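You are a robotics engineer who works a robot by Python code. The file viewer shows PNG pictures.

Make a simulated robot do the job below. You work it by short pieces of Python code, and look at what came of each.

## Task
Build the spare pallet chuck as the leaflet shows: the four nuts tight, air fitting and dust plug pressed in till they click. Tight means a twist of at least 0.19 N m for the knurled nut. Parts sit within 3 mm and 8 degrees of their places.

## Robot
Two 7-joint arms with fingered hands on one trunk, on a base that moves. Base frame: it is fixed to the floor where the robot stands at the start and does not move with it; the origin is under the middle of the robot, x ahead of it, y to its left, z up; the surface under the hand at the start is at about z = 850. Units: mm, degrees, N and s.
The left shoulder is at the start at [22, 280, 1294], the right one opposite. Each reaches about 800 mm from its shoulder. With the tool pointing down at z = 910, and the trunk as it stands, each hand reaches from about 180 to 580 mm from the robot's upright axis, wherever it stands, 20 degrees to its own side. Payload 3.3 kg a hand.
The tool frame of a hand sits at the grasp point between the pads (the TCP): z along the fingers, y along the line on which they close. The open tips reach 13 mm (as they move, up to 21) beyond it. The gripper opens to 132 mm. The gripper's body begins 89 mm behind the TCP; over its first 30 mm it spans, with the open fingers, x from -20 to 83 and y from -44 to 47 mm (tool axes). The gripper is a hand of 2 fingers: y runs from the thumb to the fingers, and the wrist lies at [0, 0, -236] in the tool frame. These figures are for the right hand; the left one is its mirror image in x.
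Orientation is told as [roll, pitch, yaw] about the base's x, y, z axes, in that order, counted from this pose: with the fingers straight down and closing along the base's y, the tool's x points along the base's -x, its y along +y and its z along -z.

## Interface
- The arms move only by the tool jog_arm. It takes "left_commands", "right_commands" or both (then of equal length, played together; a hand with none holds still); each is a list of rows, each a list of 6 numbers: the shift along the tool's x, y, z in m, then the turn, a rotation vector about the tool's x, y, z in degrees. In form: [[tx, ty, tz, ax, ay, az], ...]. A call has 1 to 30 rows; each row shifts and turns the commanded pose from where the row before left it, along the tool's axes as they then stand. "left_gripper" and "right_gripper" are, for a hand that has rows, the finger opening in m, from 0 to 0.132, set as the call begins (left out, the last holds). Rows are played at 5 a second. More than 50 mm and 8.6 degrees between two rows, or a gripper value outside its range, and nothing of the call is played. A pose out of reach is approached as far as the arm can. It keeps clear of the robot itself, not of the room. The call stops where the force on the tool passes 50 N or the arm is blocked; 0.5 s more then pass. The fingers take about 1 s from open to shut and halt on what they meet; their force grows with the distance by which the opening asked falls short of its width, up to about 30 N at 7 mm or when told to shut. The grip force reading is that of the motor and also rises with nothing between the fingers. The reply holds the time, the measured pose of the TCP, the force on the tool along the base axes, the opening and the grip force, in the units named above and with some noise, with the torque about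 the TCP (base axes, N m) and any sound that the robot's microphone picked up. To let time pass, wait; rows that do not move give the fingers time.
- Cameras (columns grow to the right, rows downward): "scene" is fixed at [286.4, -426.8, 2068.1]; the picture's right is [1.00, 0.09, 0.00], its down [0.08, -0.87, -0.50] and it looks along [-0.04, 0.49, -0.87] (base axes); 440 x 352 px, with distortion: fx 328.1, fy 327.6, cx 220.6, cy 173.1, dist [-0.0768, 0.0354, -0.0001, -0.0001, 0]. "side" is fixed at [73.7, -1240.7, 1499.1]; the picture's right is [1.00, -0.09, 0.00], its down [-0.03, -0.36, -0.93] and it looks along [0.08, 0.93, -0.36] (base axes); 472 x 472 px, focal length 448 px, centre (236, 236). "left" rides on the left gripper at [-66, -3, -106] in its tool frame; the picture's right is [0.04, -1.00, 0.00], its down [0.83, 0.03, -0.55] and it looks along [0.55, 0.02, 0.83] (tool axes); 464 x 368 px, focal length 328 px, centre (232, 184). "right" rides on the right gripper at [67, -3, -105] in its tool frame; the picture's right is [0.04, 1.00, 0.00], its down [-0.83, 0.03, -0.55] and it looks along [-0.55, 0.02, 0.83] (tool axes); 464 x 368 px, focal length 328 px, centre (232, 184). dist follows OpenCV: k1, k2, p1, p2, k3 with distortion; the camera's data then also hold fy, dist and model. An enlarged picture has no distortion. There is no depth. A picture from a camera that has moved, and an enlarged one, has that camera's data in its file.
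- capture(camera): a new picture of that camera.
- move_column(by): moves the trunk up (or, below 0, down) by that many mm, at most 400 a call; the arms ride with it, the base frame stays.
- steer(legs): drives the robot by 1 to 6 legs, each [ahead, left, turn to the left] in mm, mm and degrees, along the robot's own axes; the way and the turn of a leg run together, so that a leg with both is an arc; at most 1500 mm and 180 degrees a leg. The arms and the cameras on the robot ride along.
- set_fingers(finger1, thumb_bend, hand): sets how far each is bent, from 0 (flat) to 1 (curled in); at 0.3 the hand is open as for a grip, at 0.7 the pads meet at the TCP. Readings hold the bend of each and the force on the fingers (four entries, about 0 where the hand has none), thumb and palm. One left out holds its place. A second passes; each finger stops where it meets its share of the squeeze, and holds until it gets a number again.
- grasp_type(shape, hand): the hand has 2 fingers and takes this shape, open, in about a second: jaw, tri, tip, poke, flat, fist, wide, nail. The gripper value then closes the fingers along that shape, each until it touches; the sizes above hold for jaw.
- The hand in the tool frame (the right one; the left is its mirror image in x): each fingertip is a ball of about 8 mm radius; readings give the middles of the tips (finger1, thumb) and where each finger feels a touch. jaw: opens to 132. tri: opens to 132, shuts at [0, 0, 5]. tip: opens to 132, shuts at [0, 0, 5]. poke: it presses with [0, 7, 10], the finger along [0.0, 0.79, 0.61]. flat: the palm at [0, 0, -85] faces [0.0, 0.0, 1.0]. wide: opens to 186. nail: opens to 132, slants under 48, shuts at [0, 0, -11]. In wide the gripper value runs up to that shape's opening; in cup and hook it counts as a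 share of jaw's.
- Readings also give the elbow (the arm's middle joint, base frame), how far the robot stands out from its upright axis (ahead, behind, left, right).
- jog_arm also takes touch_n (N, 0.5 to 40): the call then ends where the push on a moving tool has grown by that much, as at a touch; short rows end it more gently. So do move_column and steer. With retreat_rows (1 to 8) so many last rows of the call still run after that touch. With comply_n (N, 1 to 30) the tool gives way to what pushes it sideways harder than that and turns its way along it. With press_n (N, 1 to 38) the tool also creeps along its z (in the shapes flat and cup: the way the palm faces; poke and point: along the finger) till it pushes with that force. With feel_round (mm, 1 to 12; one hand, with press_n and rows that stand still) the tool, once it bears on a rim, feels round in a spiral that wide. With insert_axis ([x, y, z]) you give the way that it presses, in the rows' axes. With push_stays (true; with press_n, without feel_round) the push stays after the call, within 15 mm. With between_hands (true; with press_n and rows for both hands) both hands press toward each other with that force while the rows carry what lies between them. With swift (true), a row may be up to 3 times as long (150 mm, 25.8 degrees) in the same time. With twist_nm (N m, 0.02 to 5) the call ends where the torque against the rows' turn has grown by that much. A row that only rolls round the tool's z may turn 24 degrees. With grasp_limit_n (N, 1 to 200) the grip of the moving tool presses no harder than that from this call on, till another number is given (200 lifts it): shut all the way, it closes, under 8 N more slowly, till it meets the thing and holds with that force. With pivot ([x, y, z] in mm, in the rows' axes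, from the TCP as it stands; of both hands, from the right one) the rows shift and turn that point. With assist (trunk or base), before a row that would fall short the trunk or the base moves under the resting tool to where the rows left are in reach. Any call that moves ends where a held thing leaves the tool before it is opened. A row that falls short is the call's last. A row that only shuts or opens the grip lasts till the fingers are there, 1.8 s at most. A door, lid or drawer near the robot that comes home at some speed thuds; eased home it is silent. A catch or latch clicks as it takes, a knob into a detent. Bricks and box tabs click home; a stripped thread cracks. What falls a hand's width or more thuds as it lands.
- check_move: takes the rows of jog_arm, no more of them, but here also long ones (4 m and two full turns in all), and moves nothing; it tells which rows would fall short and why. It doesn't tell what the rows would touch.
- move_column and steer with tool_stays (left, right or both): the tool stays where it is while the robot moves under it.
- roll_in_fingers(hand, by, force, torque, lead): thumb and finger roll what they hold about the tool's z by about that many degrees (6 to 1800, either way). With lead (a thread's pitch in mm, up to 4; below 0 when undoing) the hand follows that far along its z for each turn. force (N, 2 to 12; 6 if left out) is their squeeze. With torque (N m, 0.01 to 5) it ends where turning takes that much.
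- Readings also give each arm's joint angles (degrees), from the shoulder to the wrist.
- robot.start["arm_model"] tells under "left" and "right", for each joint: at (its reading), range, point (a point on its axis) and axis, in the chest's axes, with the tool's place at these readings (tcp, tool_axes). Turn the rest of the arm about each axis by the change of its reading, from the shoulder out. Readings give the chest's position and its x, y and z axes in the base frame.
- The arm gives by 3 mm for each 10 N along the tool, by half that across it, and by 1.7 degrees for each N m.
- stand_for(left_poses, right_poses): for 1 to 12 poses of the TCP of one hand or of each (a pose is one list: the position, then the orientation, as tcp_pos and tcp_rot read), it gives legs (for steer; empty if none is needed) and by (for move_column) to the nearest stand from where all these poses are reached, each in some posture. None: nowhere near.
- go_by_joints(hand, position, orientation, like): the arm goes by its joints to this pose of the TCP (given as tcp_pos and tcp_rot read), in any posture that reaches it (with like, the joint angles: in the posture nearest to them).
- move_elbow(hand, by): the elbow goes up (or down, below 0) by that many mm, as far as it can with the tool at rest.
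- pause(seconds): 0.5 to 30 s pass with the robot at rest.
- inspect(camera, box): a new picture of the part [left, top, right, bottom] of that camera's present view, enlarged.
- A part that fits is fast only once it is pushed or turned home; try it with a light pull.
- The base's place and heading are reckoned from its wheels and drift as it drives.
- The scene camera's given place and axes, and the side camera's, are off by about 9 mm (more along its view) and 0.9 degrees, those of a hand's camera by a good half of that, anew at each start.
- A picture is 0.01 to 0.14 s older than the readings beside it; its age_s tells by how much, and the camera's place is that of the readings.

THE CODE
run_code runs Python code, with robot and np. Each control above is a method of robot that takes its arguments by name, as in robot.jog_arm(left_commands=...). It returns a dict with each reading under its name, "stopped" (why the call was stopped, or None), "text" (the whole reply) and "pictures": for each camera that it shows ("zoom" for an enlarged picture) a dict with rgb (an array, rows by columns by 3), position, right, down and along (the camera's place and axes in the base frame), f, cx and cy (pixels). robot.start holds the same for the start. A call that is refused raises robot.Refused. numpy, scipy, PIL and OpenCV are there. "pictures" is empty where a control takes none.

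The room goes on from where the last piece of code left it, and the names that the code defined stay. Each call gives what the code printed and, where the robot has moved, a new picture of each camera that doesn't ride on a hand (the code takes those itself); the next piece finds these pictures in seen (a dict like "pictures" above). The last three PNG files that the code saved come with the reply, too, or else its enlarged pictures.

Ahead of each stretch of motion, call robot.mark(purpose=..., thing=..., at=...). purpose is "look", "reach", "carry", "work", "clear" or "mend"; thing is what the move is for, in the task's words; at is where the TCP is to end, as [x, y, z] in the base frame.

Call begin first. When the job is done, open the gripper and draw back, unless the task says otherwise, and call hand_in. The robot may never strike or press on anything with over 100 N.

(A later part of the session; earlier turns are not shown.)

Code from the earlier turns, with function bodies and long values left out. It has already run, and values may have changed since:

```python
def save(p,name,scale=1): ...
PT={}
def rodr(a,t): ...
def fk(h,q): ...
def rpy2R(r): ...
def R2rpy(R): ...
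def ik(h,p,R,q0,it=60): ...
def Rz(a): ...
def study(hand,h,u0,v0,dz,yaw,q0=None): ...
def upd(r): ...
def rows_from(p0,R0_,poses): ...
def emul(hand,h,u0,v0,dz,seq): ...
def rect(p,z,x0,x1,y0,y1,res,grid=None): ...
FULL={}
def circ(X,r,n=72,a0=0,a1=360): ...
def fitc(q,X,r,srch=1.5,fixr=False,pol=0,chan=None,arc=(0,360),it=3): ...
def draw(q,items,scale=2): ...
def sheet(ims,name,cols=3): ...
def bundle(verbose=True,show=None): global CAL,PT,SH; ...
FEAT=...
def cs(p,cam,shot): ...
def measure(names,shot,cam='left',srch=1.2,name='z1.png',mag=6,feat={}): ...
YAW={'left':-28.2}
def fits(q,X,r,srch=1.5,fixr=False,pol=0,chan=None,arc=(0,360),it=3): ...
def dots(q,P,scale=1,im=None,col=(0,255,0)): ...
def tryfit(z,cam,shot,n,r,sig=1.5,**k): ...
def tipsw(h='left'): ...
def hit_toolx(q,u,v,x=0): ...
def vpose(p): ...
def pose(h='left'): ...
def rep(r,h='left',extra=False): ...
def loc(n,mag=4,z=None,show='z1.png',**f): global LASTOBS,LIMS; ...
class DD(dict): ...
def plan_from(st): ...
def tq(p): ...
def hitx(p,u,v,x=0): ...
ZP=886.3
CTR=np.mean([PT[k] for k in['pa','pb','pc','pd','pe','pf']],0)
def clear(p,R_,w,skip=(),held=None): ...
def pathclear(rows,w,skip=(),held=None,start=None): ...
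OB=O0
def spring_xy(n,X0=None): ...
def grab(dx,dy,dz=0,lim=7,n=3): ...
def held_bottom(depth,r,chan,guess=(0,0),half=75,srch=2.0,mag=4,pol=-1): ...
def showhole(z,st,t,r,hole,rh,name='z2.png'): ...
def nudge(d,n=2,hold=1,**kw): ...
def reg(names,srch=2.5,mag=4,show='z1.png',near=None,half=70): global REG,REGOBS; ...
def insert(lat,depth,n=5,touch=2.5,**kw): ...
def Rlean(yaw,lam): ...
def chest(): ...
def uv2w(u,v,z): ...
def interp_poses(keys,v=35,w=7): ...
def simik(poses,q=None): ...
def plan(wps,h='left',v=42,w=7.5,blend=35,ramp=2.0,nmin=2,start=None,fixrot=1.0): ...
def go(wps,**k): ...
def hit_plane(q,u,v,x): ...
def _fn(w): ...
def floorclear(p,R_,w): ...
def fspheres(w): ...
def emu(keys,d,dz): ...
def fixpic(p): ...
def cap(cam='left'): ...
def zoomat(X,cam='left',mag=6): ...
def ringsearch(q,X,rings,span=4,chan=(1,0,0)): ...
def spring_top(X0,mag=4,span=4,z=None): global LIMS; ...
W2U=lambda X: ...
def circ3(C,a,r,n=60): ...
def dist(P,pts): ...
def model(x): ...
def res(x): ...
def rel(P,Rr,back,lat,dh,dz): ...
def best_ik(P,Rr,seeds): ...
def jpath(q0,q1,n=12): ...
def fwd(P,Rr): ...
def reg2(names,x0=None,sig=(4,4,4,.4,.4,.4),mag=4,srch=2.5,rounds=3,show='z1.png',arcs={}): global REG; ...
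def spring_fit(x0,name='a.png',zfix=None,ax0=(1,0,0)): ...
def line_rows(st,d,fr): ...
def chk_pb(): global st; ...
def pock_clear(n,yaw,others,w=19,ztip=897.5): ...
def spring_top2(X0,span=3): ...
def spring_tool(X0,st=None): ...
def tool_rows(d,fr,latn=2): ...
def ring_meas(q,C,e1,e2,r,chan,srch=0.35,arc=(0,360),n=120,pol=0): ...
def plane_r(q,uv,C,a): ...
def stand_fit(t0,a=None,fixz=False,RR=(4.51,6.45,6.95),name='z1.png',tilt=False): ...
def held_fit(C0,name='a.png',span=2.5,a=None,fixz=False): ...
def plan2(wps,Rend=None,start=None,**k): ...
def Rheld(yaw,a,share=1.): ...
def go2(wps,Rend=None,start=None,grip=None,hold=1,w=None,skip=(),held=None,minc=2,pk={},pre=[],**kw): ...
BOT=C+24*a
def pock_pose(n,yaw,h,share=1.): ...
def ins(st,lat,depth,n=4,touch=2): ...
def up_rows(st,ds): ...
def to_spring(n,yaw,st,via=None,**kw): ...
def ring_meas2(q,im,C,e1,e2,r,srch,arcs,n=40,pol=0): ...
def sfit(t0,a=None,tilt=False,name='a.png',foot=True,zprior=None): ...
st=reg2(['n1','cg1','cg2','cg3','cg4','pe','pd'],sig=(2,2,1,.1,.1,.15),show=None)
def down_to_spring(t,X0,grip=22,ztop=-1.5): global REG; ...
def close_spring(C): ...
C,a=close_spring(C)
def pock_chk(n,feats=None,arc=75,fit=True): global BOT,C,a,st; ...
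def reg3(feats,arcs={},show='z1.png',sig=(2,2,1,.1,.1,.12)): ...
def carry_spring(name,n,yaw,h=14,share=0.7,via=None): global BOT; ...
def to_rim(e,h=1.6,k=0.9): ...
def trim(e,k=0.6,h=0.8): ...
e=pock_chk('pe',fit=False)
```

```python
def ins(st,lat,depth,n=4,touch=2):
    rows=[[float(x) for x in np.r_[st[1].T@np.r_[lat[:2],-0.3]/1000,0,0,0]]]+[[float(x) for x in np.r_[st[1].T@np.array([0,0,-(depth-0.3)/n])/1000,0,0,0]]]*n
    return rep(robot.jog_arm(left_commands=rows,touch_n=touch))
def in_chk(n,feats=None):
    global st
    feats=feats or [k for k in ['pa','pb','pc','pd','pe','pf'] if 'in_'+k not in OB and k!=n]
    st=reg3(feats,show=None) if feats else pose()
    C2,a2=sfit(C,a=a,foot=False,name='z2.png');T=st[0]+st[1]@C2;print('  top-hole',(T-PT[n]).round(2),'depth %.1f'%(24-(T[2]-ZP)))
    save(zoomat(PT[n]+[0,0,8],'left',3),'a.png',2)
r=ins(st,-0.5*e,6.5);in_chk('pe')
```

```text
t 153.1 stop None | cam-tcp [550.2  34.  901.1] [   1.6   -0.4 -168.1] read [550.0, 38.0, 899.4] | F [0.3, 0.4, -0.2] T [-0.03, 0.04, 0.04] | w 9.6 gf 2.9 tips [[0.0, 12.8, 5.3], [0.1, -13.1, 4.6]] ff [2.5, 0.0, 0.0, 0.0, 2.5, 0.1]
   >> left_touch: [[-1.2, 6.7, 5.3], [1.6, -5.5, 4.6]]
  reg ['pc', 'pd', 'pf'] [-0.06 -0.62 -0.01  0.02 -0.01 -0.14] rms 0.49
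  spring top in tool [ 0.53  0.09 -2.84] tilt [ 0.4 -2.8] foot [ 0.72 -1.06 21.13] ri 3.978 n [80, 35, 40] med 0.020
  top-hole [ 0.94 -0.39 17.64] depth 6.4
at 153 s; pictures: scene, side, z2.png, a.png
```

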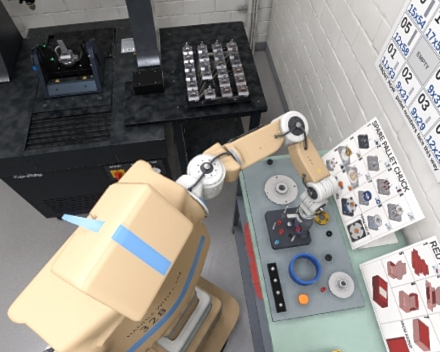

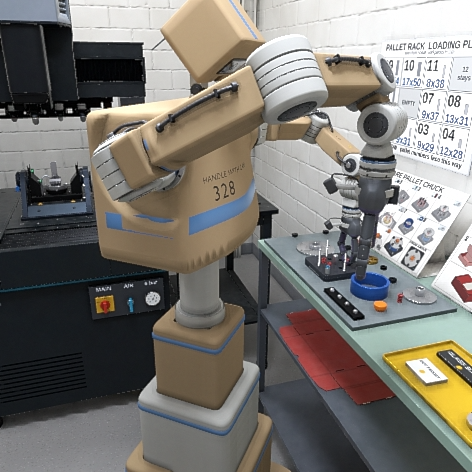

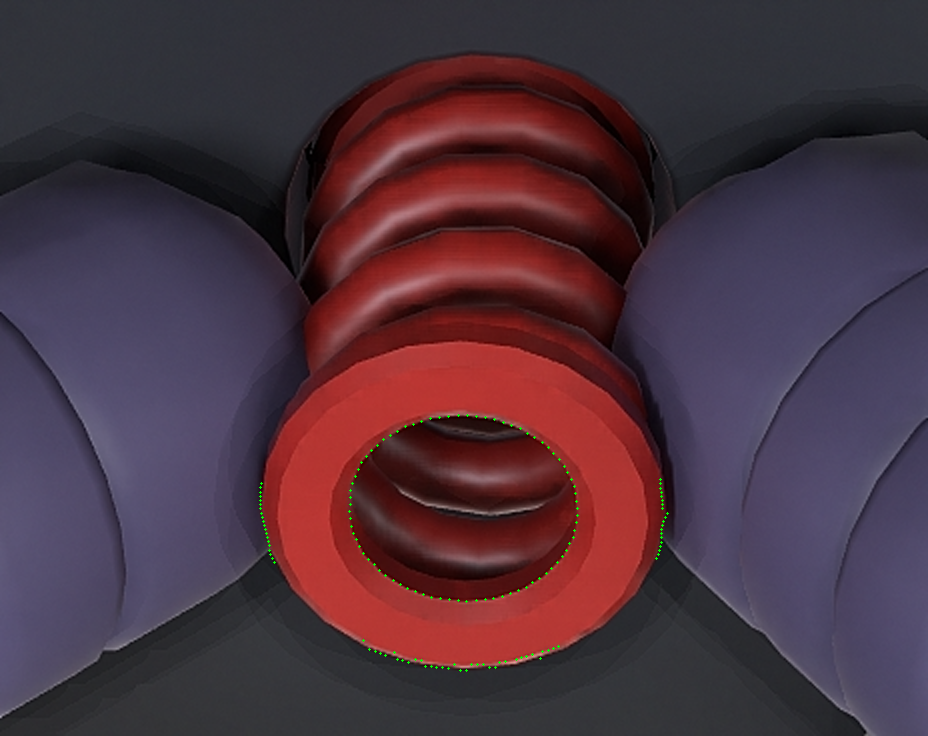

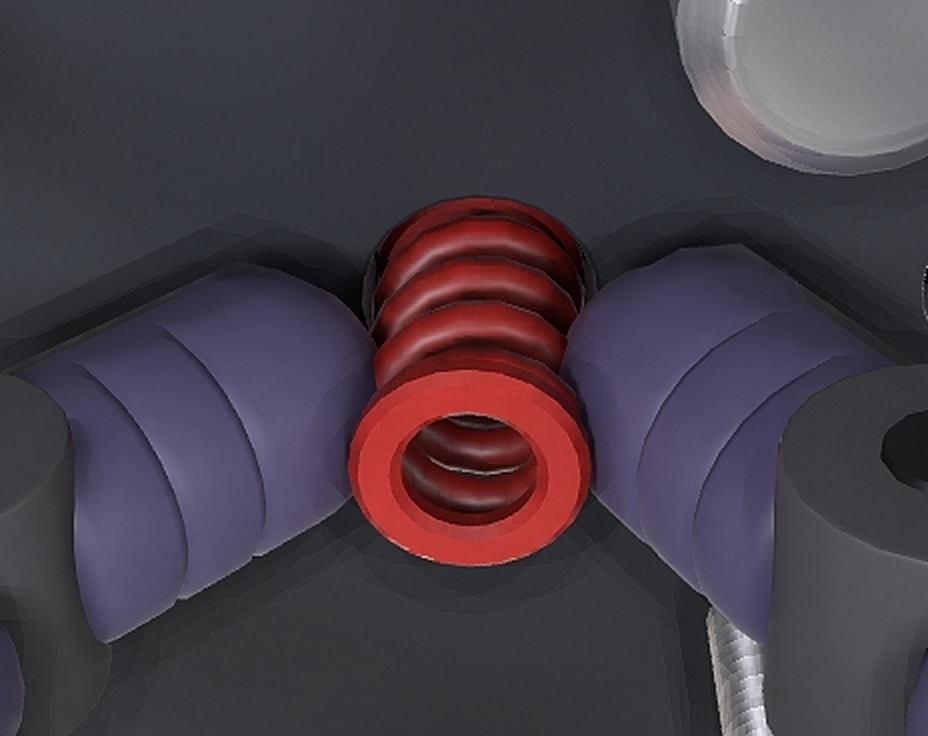

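```python
def release(n,w=20):
    robot.mark(purpose='clear',thing='spring',at=[float(st[0][0]),float(st[0][1]),975.])
    r=rep(robot.jog_arm(left_commands=[[0.]*6]*1,left_gripper=w/1000))
    save(zoomat(PT[n]+[0,0,10],'left',2),'z2.png',1)
    OB['in_'+n]=(PT[n][:2].copy(),7.4,900.3)
release('pe',24)
r=to_spring('sp3',170,st)
REG=np.zeros(6);X3,t=spring_tool(np.r_[PT['sp3'][:2],888.2]);C,a=sfit(t)
```

```text
t 154.1 stop None | cam-tcp [550.2  34.  901.2] [   1.6   -0.4 -168.1] read [550.0, 38.0, 899.5] | F [0.0, 0.0, 0.4] T [-0.03, 0.04, 0.01] | w 22.5 gf 0.1 tips [[0.3, 20.0, 5.5], [0.0, -21.1, 5.4]] ff [0.0, 0.1, 0.1, 0.1, 0.1, 0.1]
   >> left_mean force: [-0.12, 0.04, 0.26]
t 156.9 stop None | cam-tcp [ 635.9 -177.5  903.5] [  0.1  -0.2 170. ] read [638.4, -174.4, 900.8] | F [0.6, -0.8, 0.1] T [0.0, -0.06, 0.01] | w 22.4 gf 0.1 tips [[0.3, 20.0, 5.5], [0.0, -21.1, 5.4]] ff [0.0, 0.0, 0.0, 0.0, 0.0, 0.0]
   rows 13 clear (2.3, 'plate', 0) err [-0.9  1.8  0.5] q [83.7, 27.0, -113.0, 58.7, -64.7, 8.0, 52.0]
  spring top [ 636.22 -179.43  888.2 ] d [-1.23  0.02  0.  ] score 0.76
  in tool [ 0.66  1.82 15.28]
  spring top in tool [ 0.51  1.81 15.24] tilt [ 0.2 -0.1] foot [ 0.59  1.77 39.24] ri 4.012 n [80, 36, 40, 40] med 0.022
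at 157 s; pictures: scene, side, z2.png, z1.png, a.png
```

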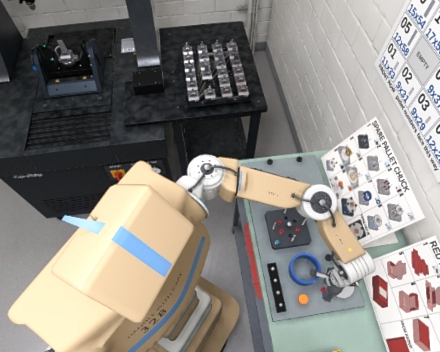

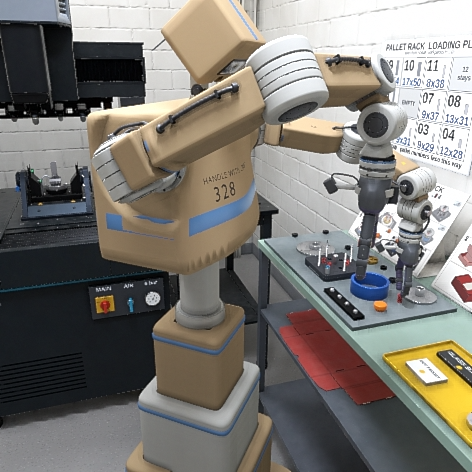

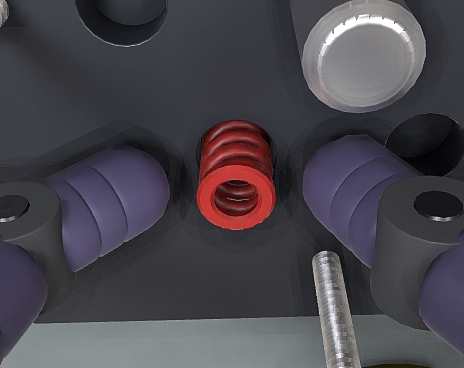

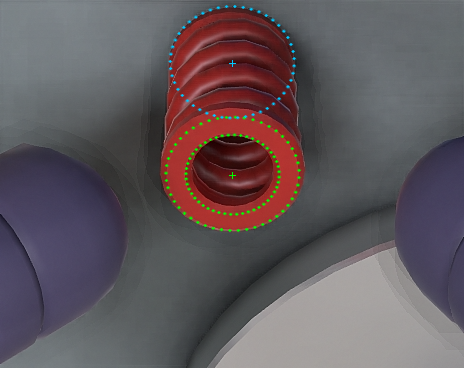

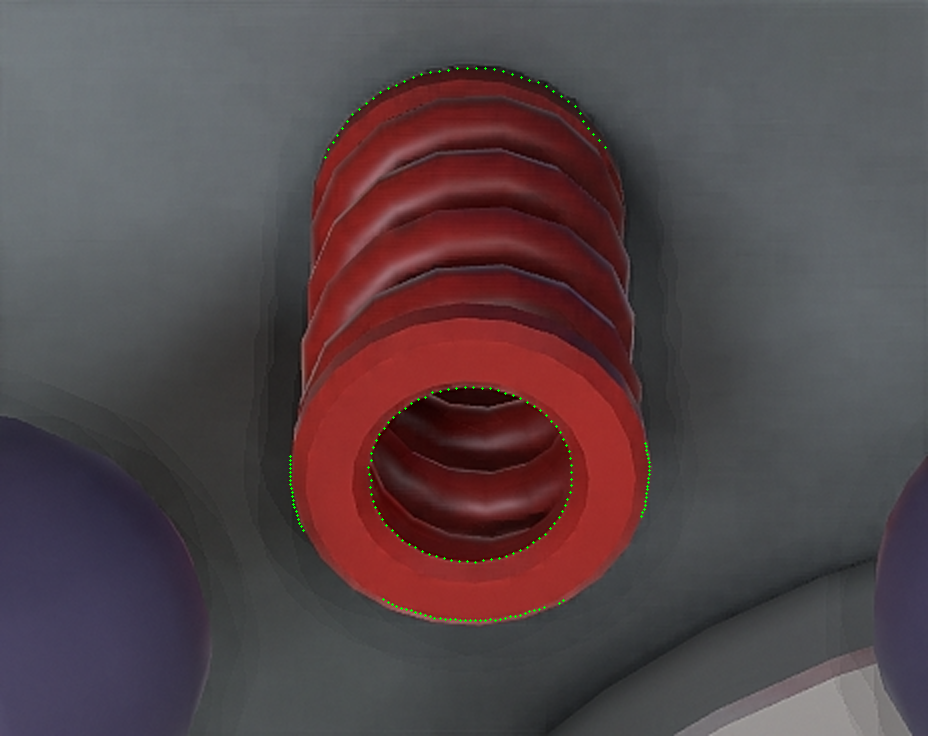

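```python
C,a=down_to_spring([0.55,0.8,15.25],X3,grip=None)
```

```text
t 158.4 stop None | cam-tcp [ 636.2 -179.   885.2] [  0.1  -0.2 170.1] read [636.5, -177.5, 882.5] | F [0.8, -0.2, 0.1] T [-0.03, 0.01, 0.0] | w 22.4 gf 0.0 tips [[0.3, 20.0, 5.5], [0.0, -21.1, 5.4]] ff [0.1, 0.0, 0.1, 0.1, 0.1, 0.0]
  spring top [ 636.61 -178.33  888.2 ] d [0.39 1.1  0.  ] score 0.78
  in tool [ 0.23 -0.69 -2.96]
  spring top in tool [ 0.13 -0.69 -2.87] tilt [ 0.2 -0.1] foot [ 0.22 -0.71 21.13] ri 4.005 n [80, 40, 40, 40] med 0.013
at 158 s; pictures: scene, side, z1.png, a.png
```

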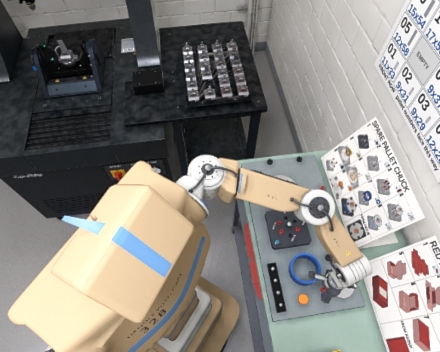

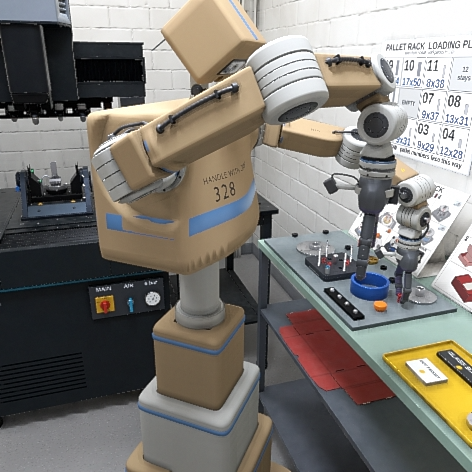

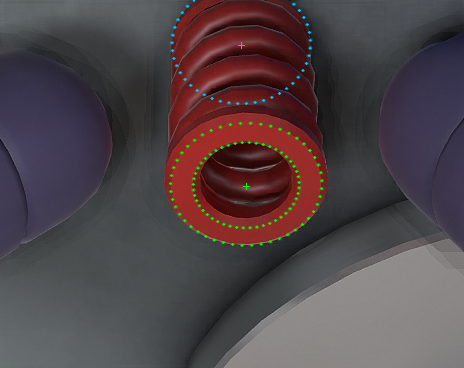

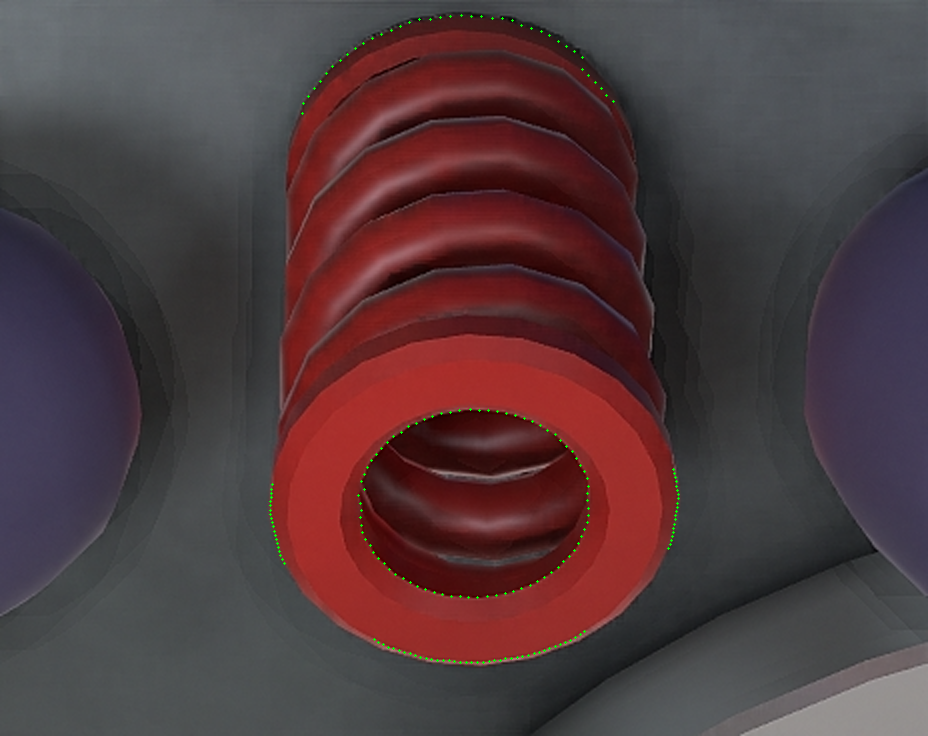

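```python
C,a=close_spring(C)
```

```text
t 159.6 stop None | cam-tcp [ 636.4 -179.   885.3] [  0.1  -0.2 170.1] read [636.6, -177.5, 882.5] | F [0.1, -0.3, 0.9] T [0.05, -0.04, -0.01] | w 8.1 gf 2.2 tips [[0.1, 13.1, 6.5], [0.5, -12.8, 5.9]] ff [2.9, 0.0, 0.0, 0.0, 2.9, 0.0]
   >> left_mean force: [-0.01, -0.13, 0.27]
   >> left_touch: [[0.7, 7.4, 5.9], [0.3, -7.7, 6.1]]
  spring top in tool [-0.04 -0.37 -3.27] tilt [ 0.6 -0.6] foot [ 0.19 -0.64 20.72] ri 3.995 n [79, 40, 40, 40] med 0.017
at 160 s; pictures: scene, side, a.png
```

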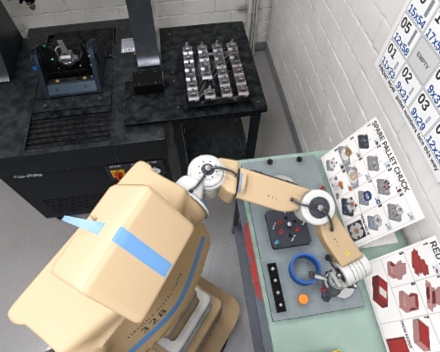

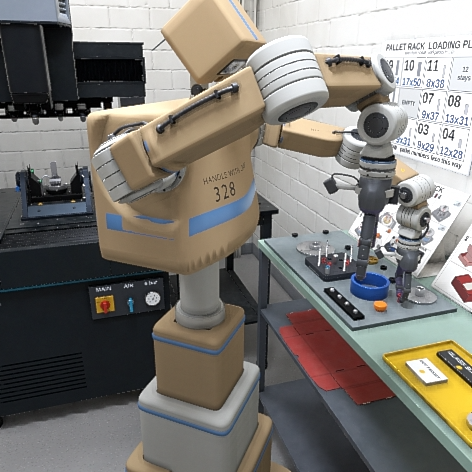

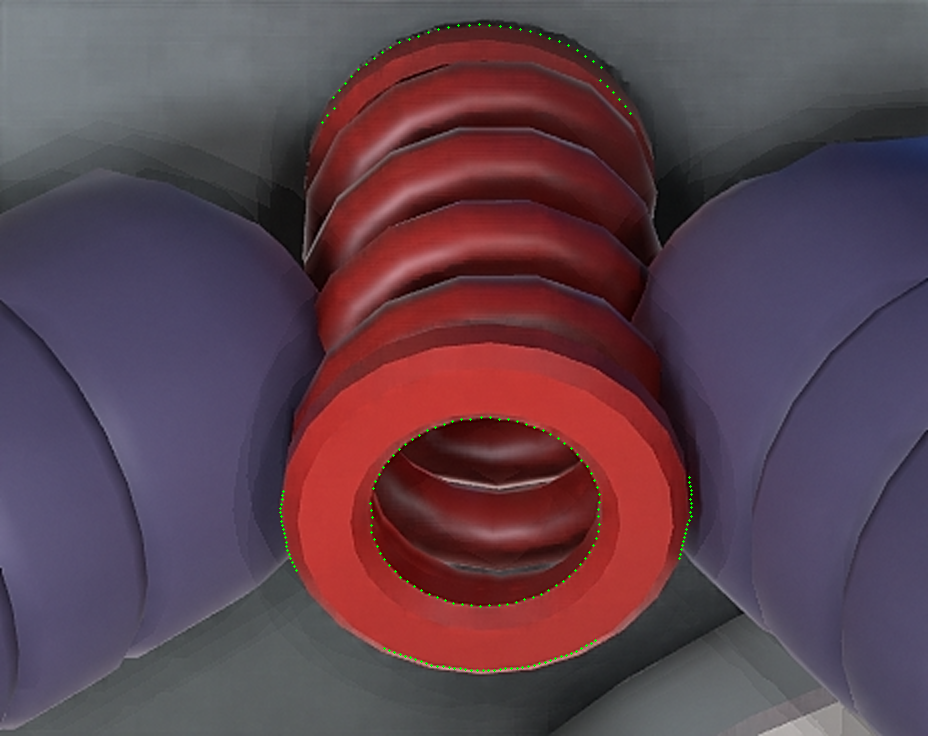

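```python
r=carry_spring('sp3','pd',168,h=19)
e=pock_chk('pd')
```

```text
t 162.8 stop None | cam-tcp [541.4  68.6 926.5] [  0.2  -0.3 168.3] read [542.2, 69.8, 922.7] | F [-0.9, -0.3, -0.1] T [0.01, 0.03, 0.0] | w 8.1 gf 2.3 tips [[0.1, 13.1, 6.5], [0.5, -12.8, 5.9]] ff [2.7, 0.0, 0.0, 0.1, 2.9, 0.1]
   >> left_touch: [[0.0, 7.0, 6.5], [0.3, -6.2, 5.4]]
   rows 14 clear (11.0, 'post', 12) err [-0.5 -0.   0.4] q [89.4, 79.4, -114.5, 104.1, -65.5, -6.0, 38.9]
  spring top in tool [-0.15 -0.33 -3.61] tilt [ 0.6 -0.8] foot [ 0.09 -0.69 20.38] ri 3.983 n [80, 40, 40, 39] med 0.019
  reg ['pc', 'pd', 'pf'] [ 0.6  -1.55 -0.86  0.02 -0.01 -0.02] rms 0.54
  foot-hole world [ 0.1  -1.41 18.95] tool [  0.29   1.41 -18.94] axis [ 0.007  0.011 -1.   ]
at 163 s; pictures: scene, side, z2.png, z1.png, a.png
```

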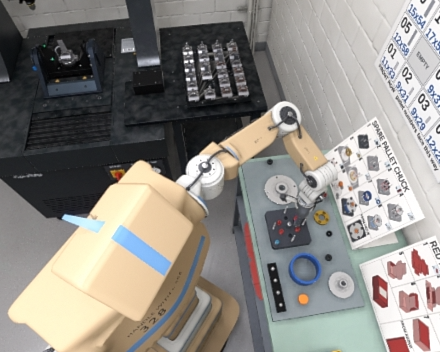

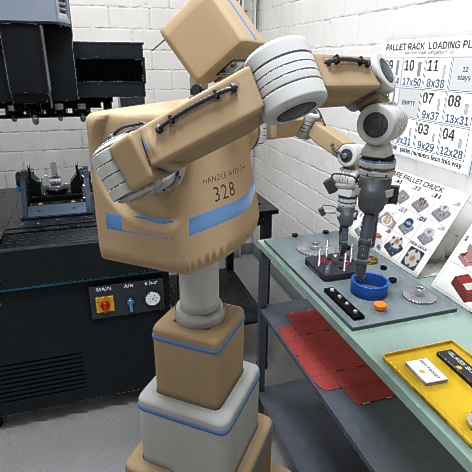

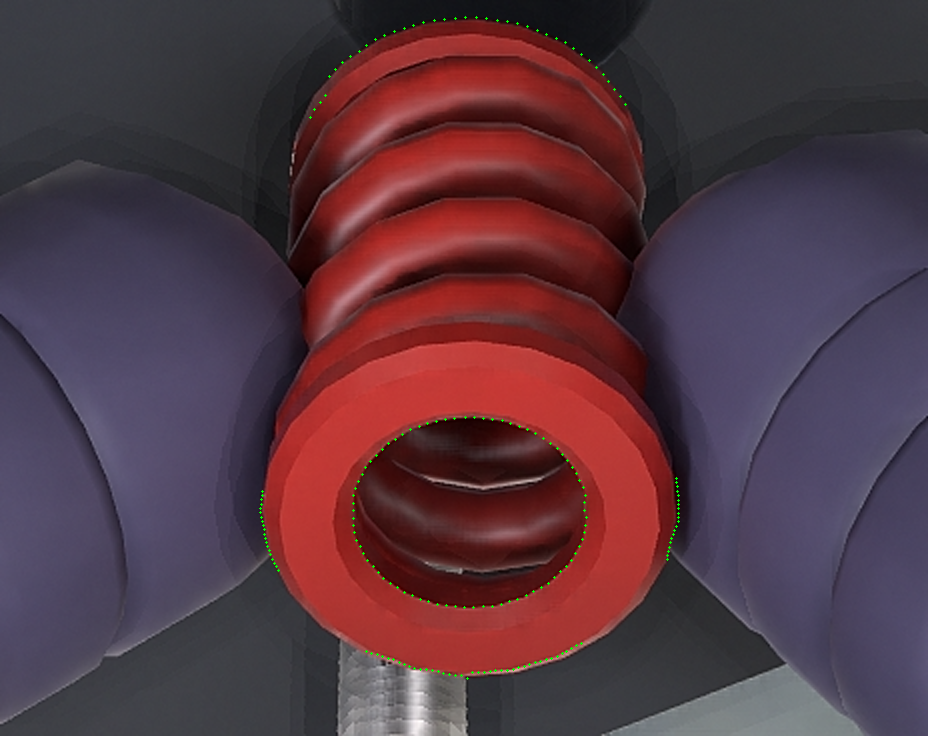

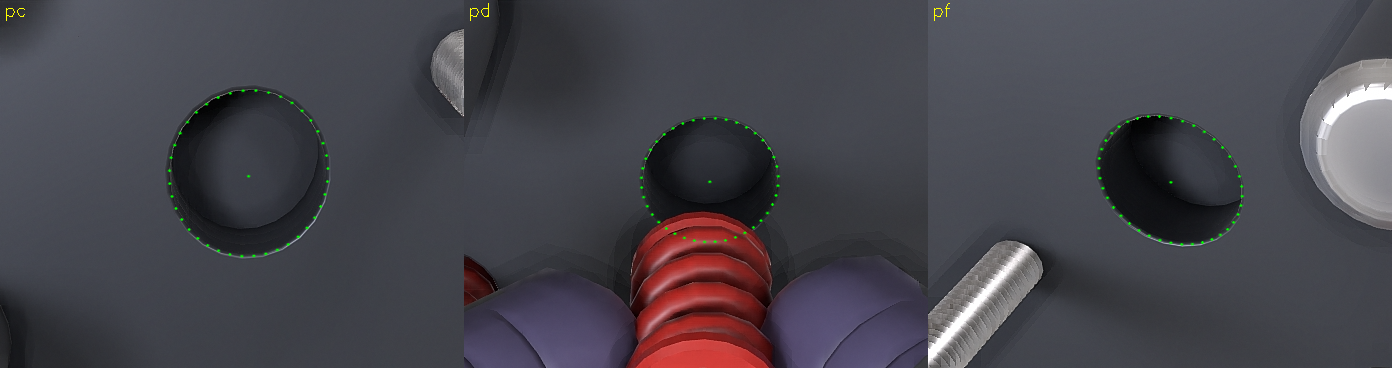

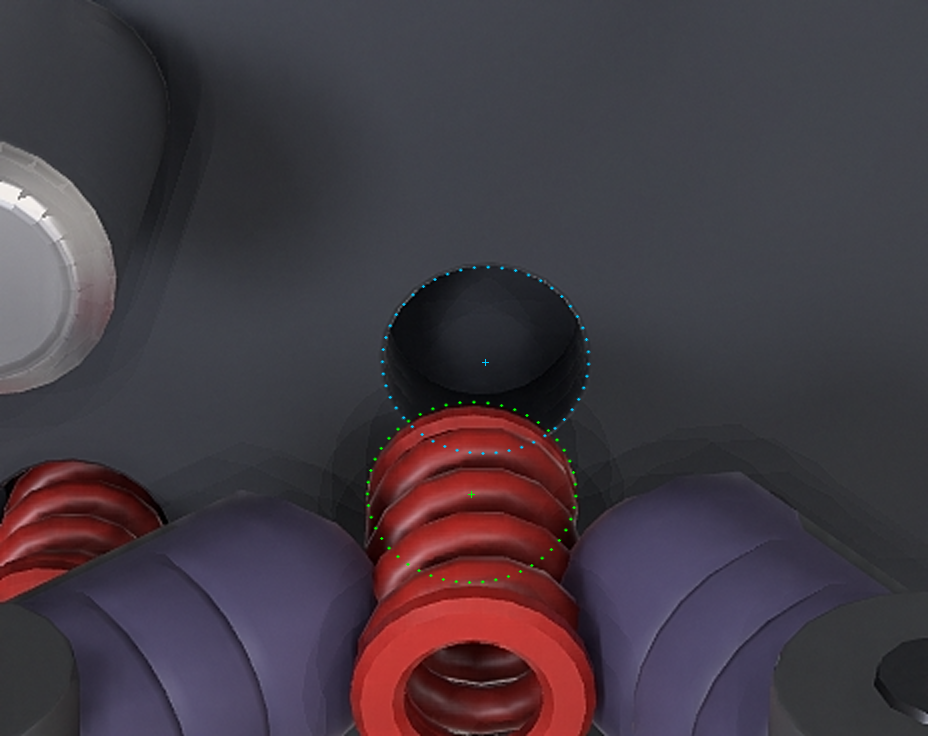

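```python
to_rim(e,h=1.6,k=0.7);e=pock_chk('pd',fit=False)
```

```text
t 164.0 stop None | cam-tcp [540.9  67.9 910.7] [  0.2  -0.4 168.2] read [540.8, 70.2, 908.4] | F [0.4, 0.2, -0.4] T [0.0, 0.02, 0.0] | w 8.1 gf 2.7 tips [[0.1, 13.1, 6.5], [0.5, -12.8, 5.9]] ff [2.8, 0.0, 0.0, 0.0, 2.8, 0.0]
   >> left_touch: [[0.4, 7.2, 6.3], [0.6, -5.2, 4.8]]
  reg ['pc', 'pd', 'pf'] [ 0.37  0.23 -0.83  0.03 -0.01  0.02] rms 0.51
  foot-hole world [-0.59 -0.16  3.24] tool [-0.57  0.29 -3.24] axis [ 0.005  0.011 -1.   ]
at 164 s; pictures: scene, side, z1.png, a.png
```

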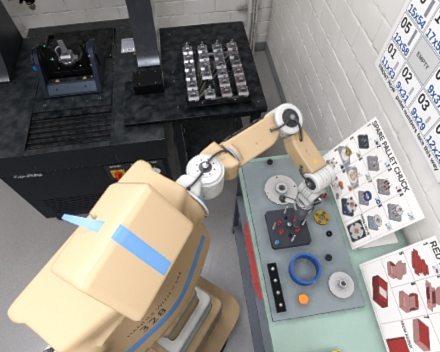

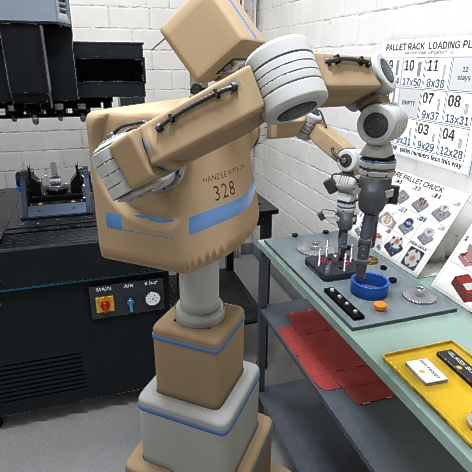

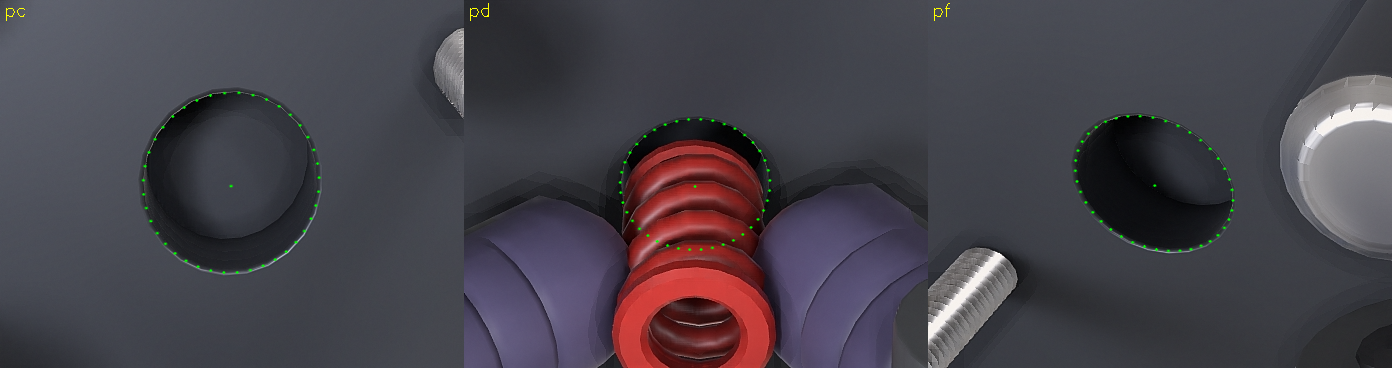

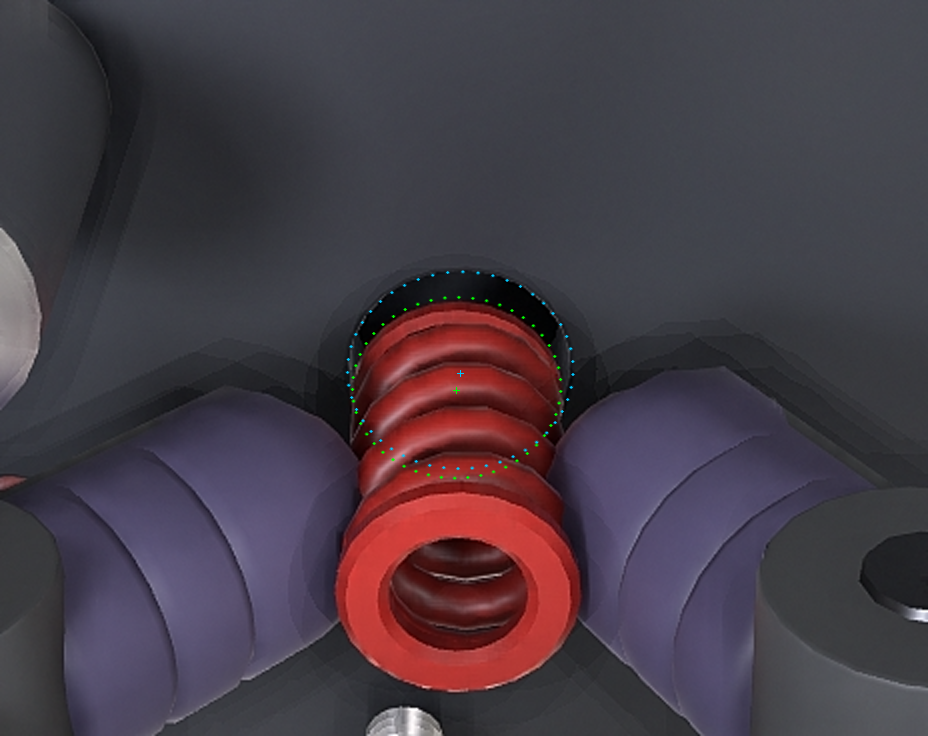

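```python
r=ins(st,-0.4*e,e[2]+4.8,n=5);in_chk('pd');print(clear(st[0],st[1],19,skip=('plate',)))
```

```text
t 165.7 stop None | cam-tcp [542.3  68.5 903.8] [  0.1  -0.3 168.3] read [542.2, 70.7, 900.4] | F [0.0, 0.2, -0.9] T [-0.01, 0.02, 0.0] | w 8.1 gf 2.1 tips [[0.1, 13.1, 6.5], [0.5, -12.8, 5.9]] ff [2.9, 0.1, 0.1, 0.0, 2.8, 0.0]
   >> left_touch: [[0.1, 6.6, 5.9], [0.6, -6.3, 4.3]]
  reg ['pc', 'pf'] [ 0.02 -0.6  -1.75  0.02  0.01 -0.06] rms 0.61
  spring top in tool [-0.54 -0.34 -4.15] tilt [ 0.6 -0.8] foot [-0.3  -0.69 19.84] ri 3.958 n [79, 38, 40] med 0.018
  top-hole [-0.17 -0.72 19.95] depth 4.1
(2.6, 'in_pe')
at 166 s; pictures: scene, side, z2.png, a.png
```

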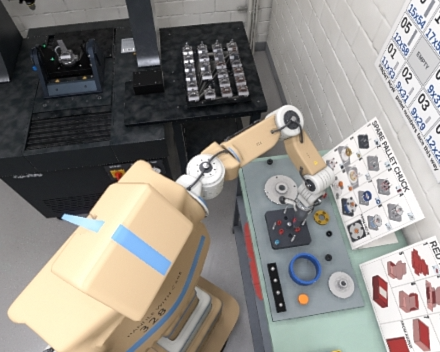

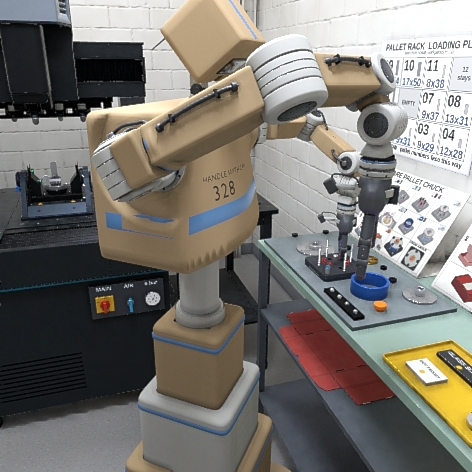

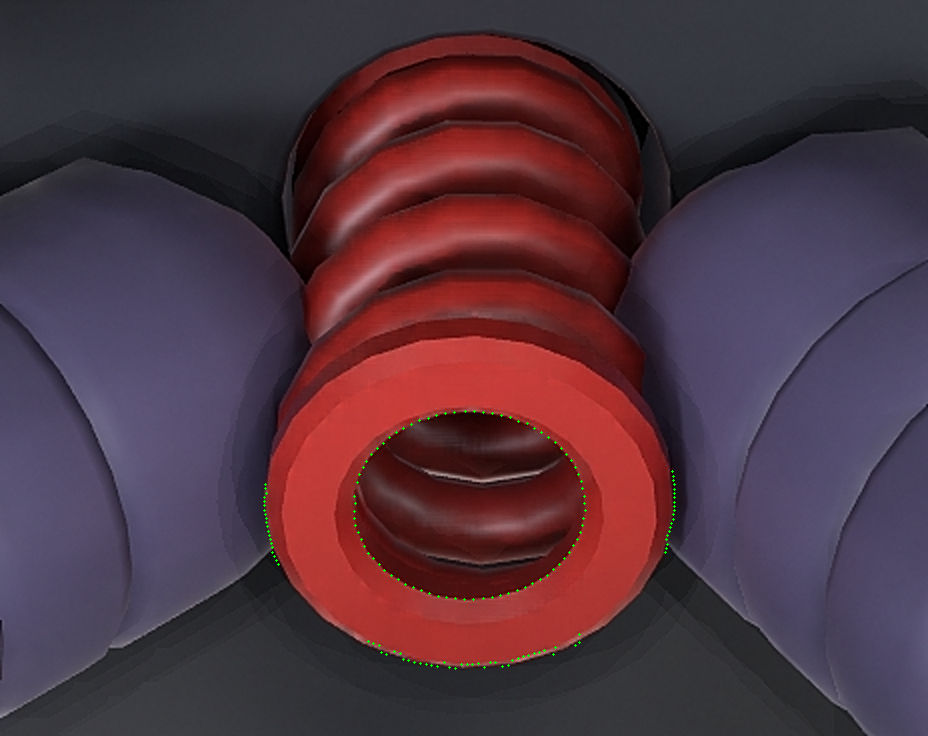

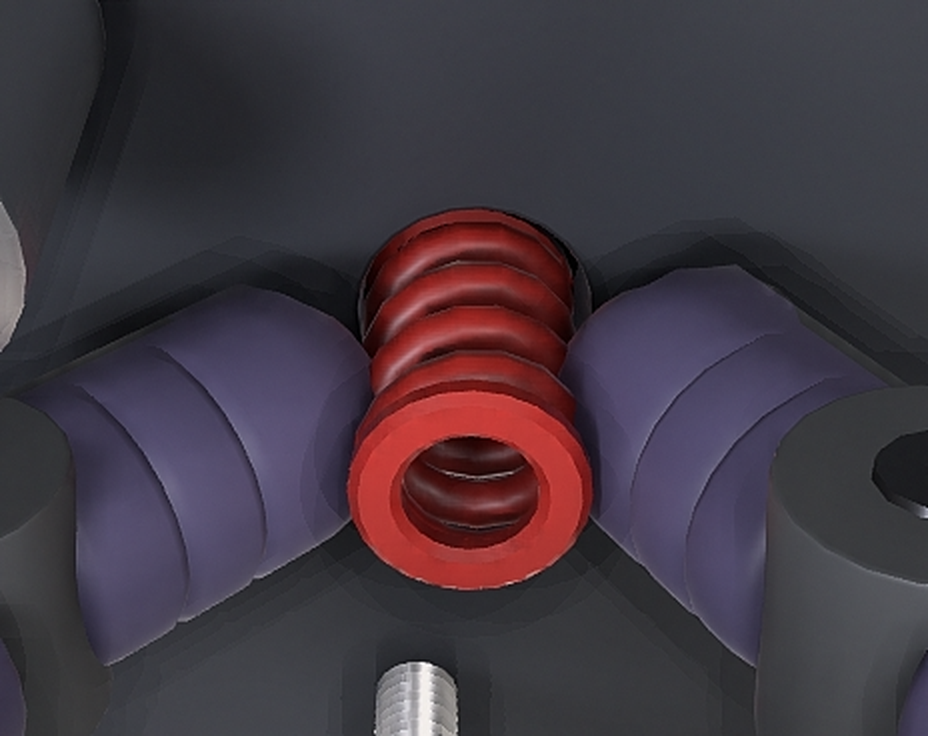

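```python
release('pd',20)
r=to_spring('sp4',108,st)
REG=np.zeros(6);X4,t=spring_tool(np.r_[PT['sp4'][:2],888.2]);C,a=sfit(t);save(FULL['left'],'z1.png',1)
```

```text
t 166.7 stop None | cam-tcp [541.8  68.7 903.8] [  0.2  -0.3 168.3] read [541.7, 70.9, 900.4] | F [-0.7, -0.5, 0.1] T [0.01, -0.01, -0.03] | w 18.5 gf 0.1 tips [[0.5, 18.2, 5.6], [0.6, -18.9, 4.7]] ff [0.1, 0.0, 0.0, 0.0, 0.0, 0.1]
   >> left_mean force: [-0.06, -0.03, -0.01]
t 170.5 stop None | cam-tcp [666.8 197.6 902.6] [  0.2   0.2 107.8] read [669.0, 197.3, 900.4] | F [-0.2, -0.6, -0.9] T [0.03, 0.0, 0.0] | w 18.6 gf 0.0 tips [[-0.5, 19.1, 6.7], [0.6, -18.9, 4.7]] ff [0.0, 0.1, 0.0, 0.0, 0.1, 0.0]
   rows 15 clear (2.7, 'in_pe', 0) err [-2.   1.8 -0.4] q [78.8, 57.4, -128.8, 32.3, -53.3, 35.0, -56.0]
  spring top [667.3  196.86 888.2 ] d [-1.61  1.69  0.  ] score 0.81
  in tool [ 0.82 -0.35 14.39]
  spring top in tool [ 0.94 -0.35 14.73] tilt [-0.2 -0.2] foot [ 0.88 -0.45 38.73] ri 3.979 n [78, 40, 40, 40] med 0.037
at 171 s; pictures: scene, side, z2.png, a.png, z1.png
```

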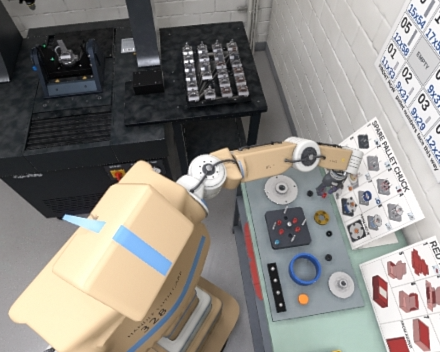

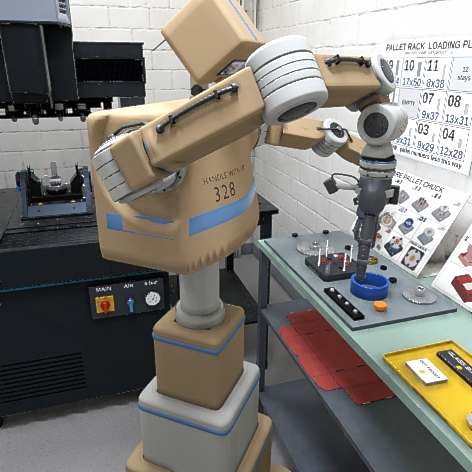

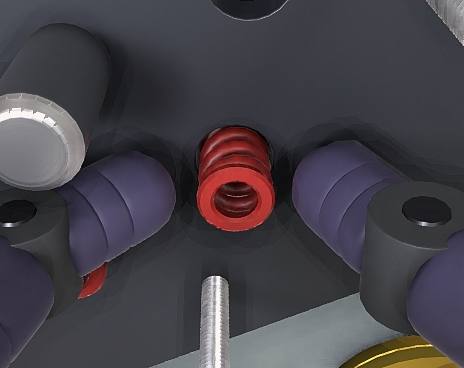

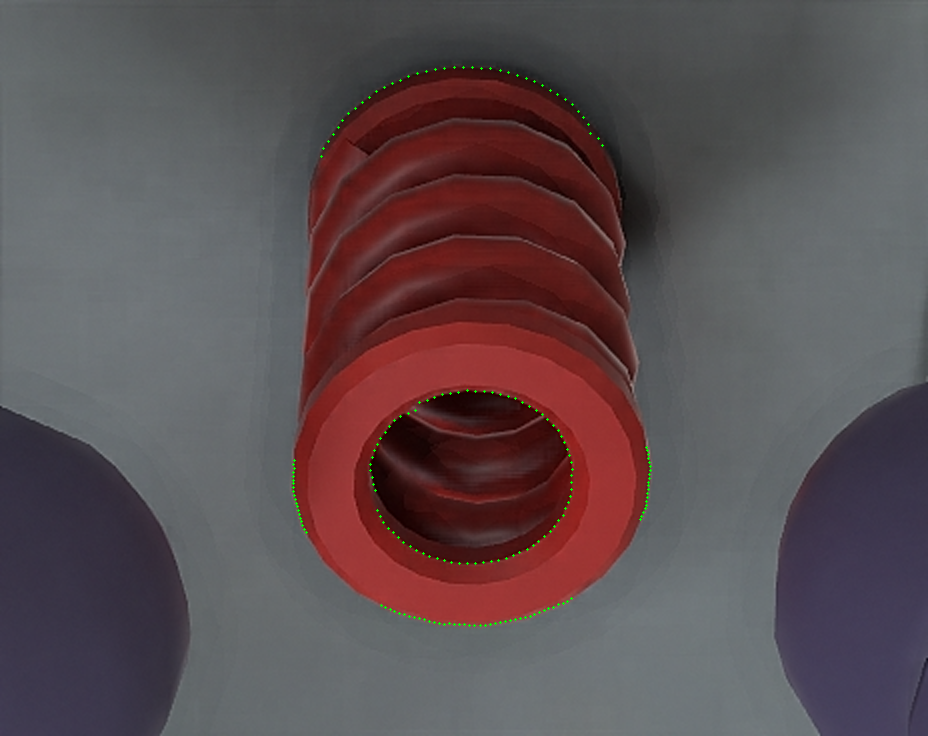

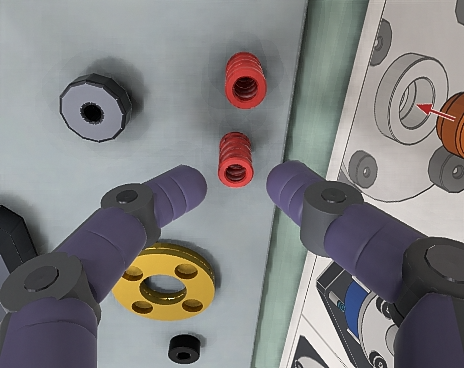

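```python
AIM=np.array([0.45,-0.3,0])
print(robot.check_move(left_commands=[[0,0,0.016,0,0,0],[-0.033,0.004,0,0,0,0]])['text'][:250])
C,a=down_to_spring([0.8,-0.35,14.6],X4,grip=23,ztop=-0.8)
```

```text
every row is in reach
left fingertips at the last pose, as now bent (base frame): [[637.0, 223.0, 879.0], [673.0, 235.0, 880.0]]
t 171.8 stop None | cam-tcp [667.3 197.1 888.4] [  0.3   0.2 107.7] read [670.2, 198.5, 884.9] | F [-0.2, 0.9, 0.1] T [-0.05, -0.02, 0.0] | w 20.1 gf 0.1 tips [[-0.5, 19.1, 6.7], [-0.2, -20.3, 5.0]] ff [0.1, 0.0, 0.0, 0.0, 0.0, 0.0]
  spring top [667.19 195.63 888.2 ] d [-0.11 -1.23  0.  ] score 0.82
  in tool [1.33 0.56 0.25]
  spring top in tool [ 0.79  0.56 -0.36] tilt [-0.2 -0.3] foot [ 0.71  0.44 23.64] ri 4.000 n [78, 40, 40, 40] med 0.025
at 172 s; pictures: scene, side, z1.png, a.png
```

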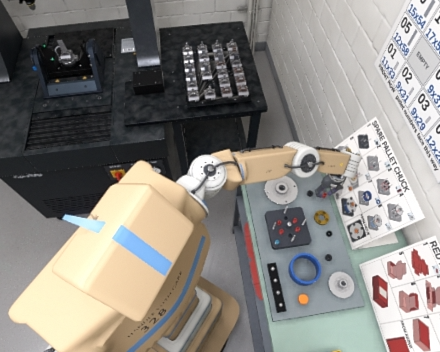

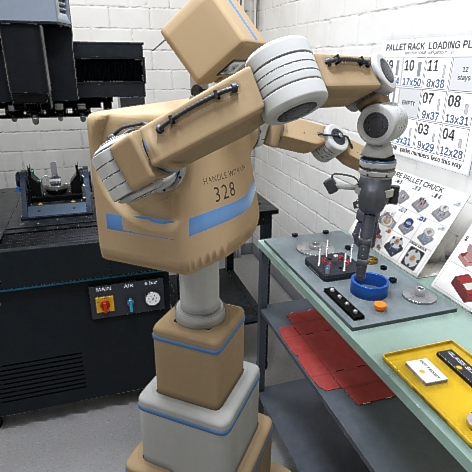

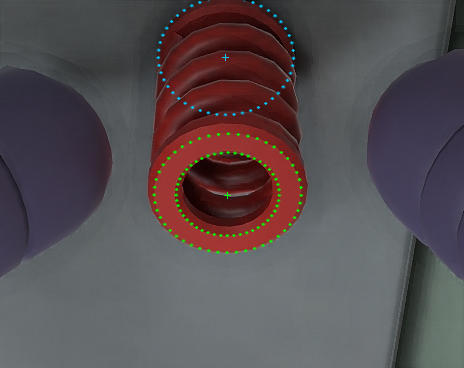

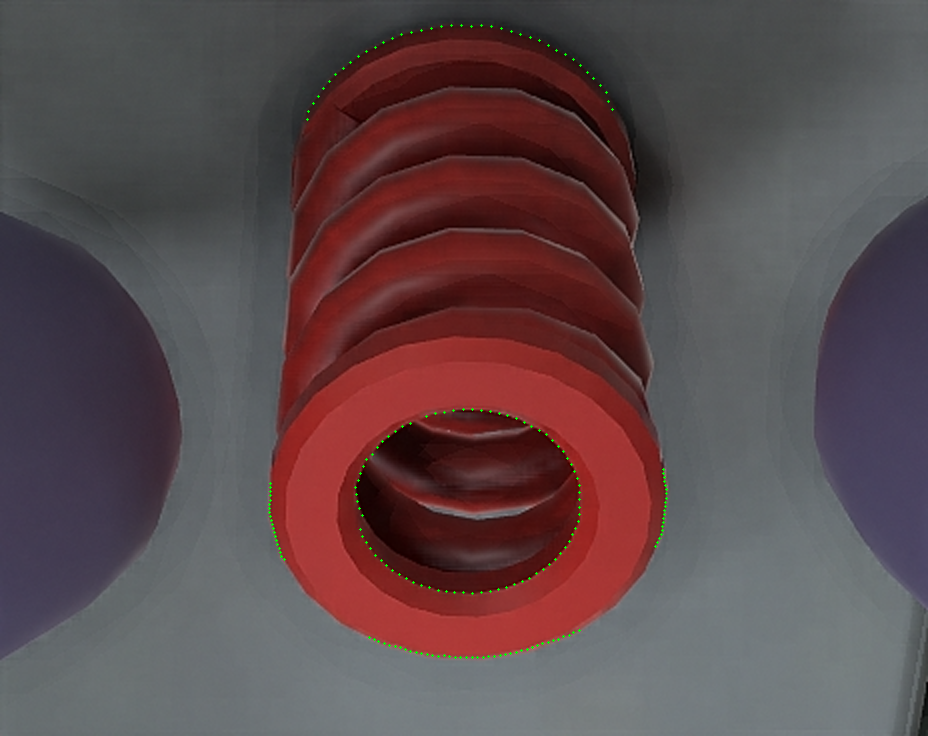

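```python
C,a=close_spring(C+[0,-1.4,0])
```

```text
t 172.9 stop None | cam-tcp [667.2 197.3 888.4] [  0.3   0.2 107.7] read [670.1, 198.8, 884.9] | F [-0.1, -0.1, 0.8] T [0.02, 0.01, -0.01] | w 9.2 gf 2.5 tips [[0.7, 12.8, 5.3], [-0.2, -14.0, 5.2]] ff [2.5, 0.1, 0.1, 0.0, 2.5, 0.1]
   >> left_mean force: [-0.29, -0.01, 0.1]
   >> left_touch: [[0.3, 6.6, 6.0], [-0.4, -6.9, 4.8]]
  spring top in tool [ 0.82 -0.91 -0.71] tilt [0.4 0.6] foot [ 1.   -0.65 23.29] ri 3.979 n [79, 40, 31, 40] med 0.018
at 173 s; pictures: scene, side, a.png
```

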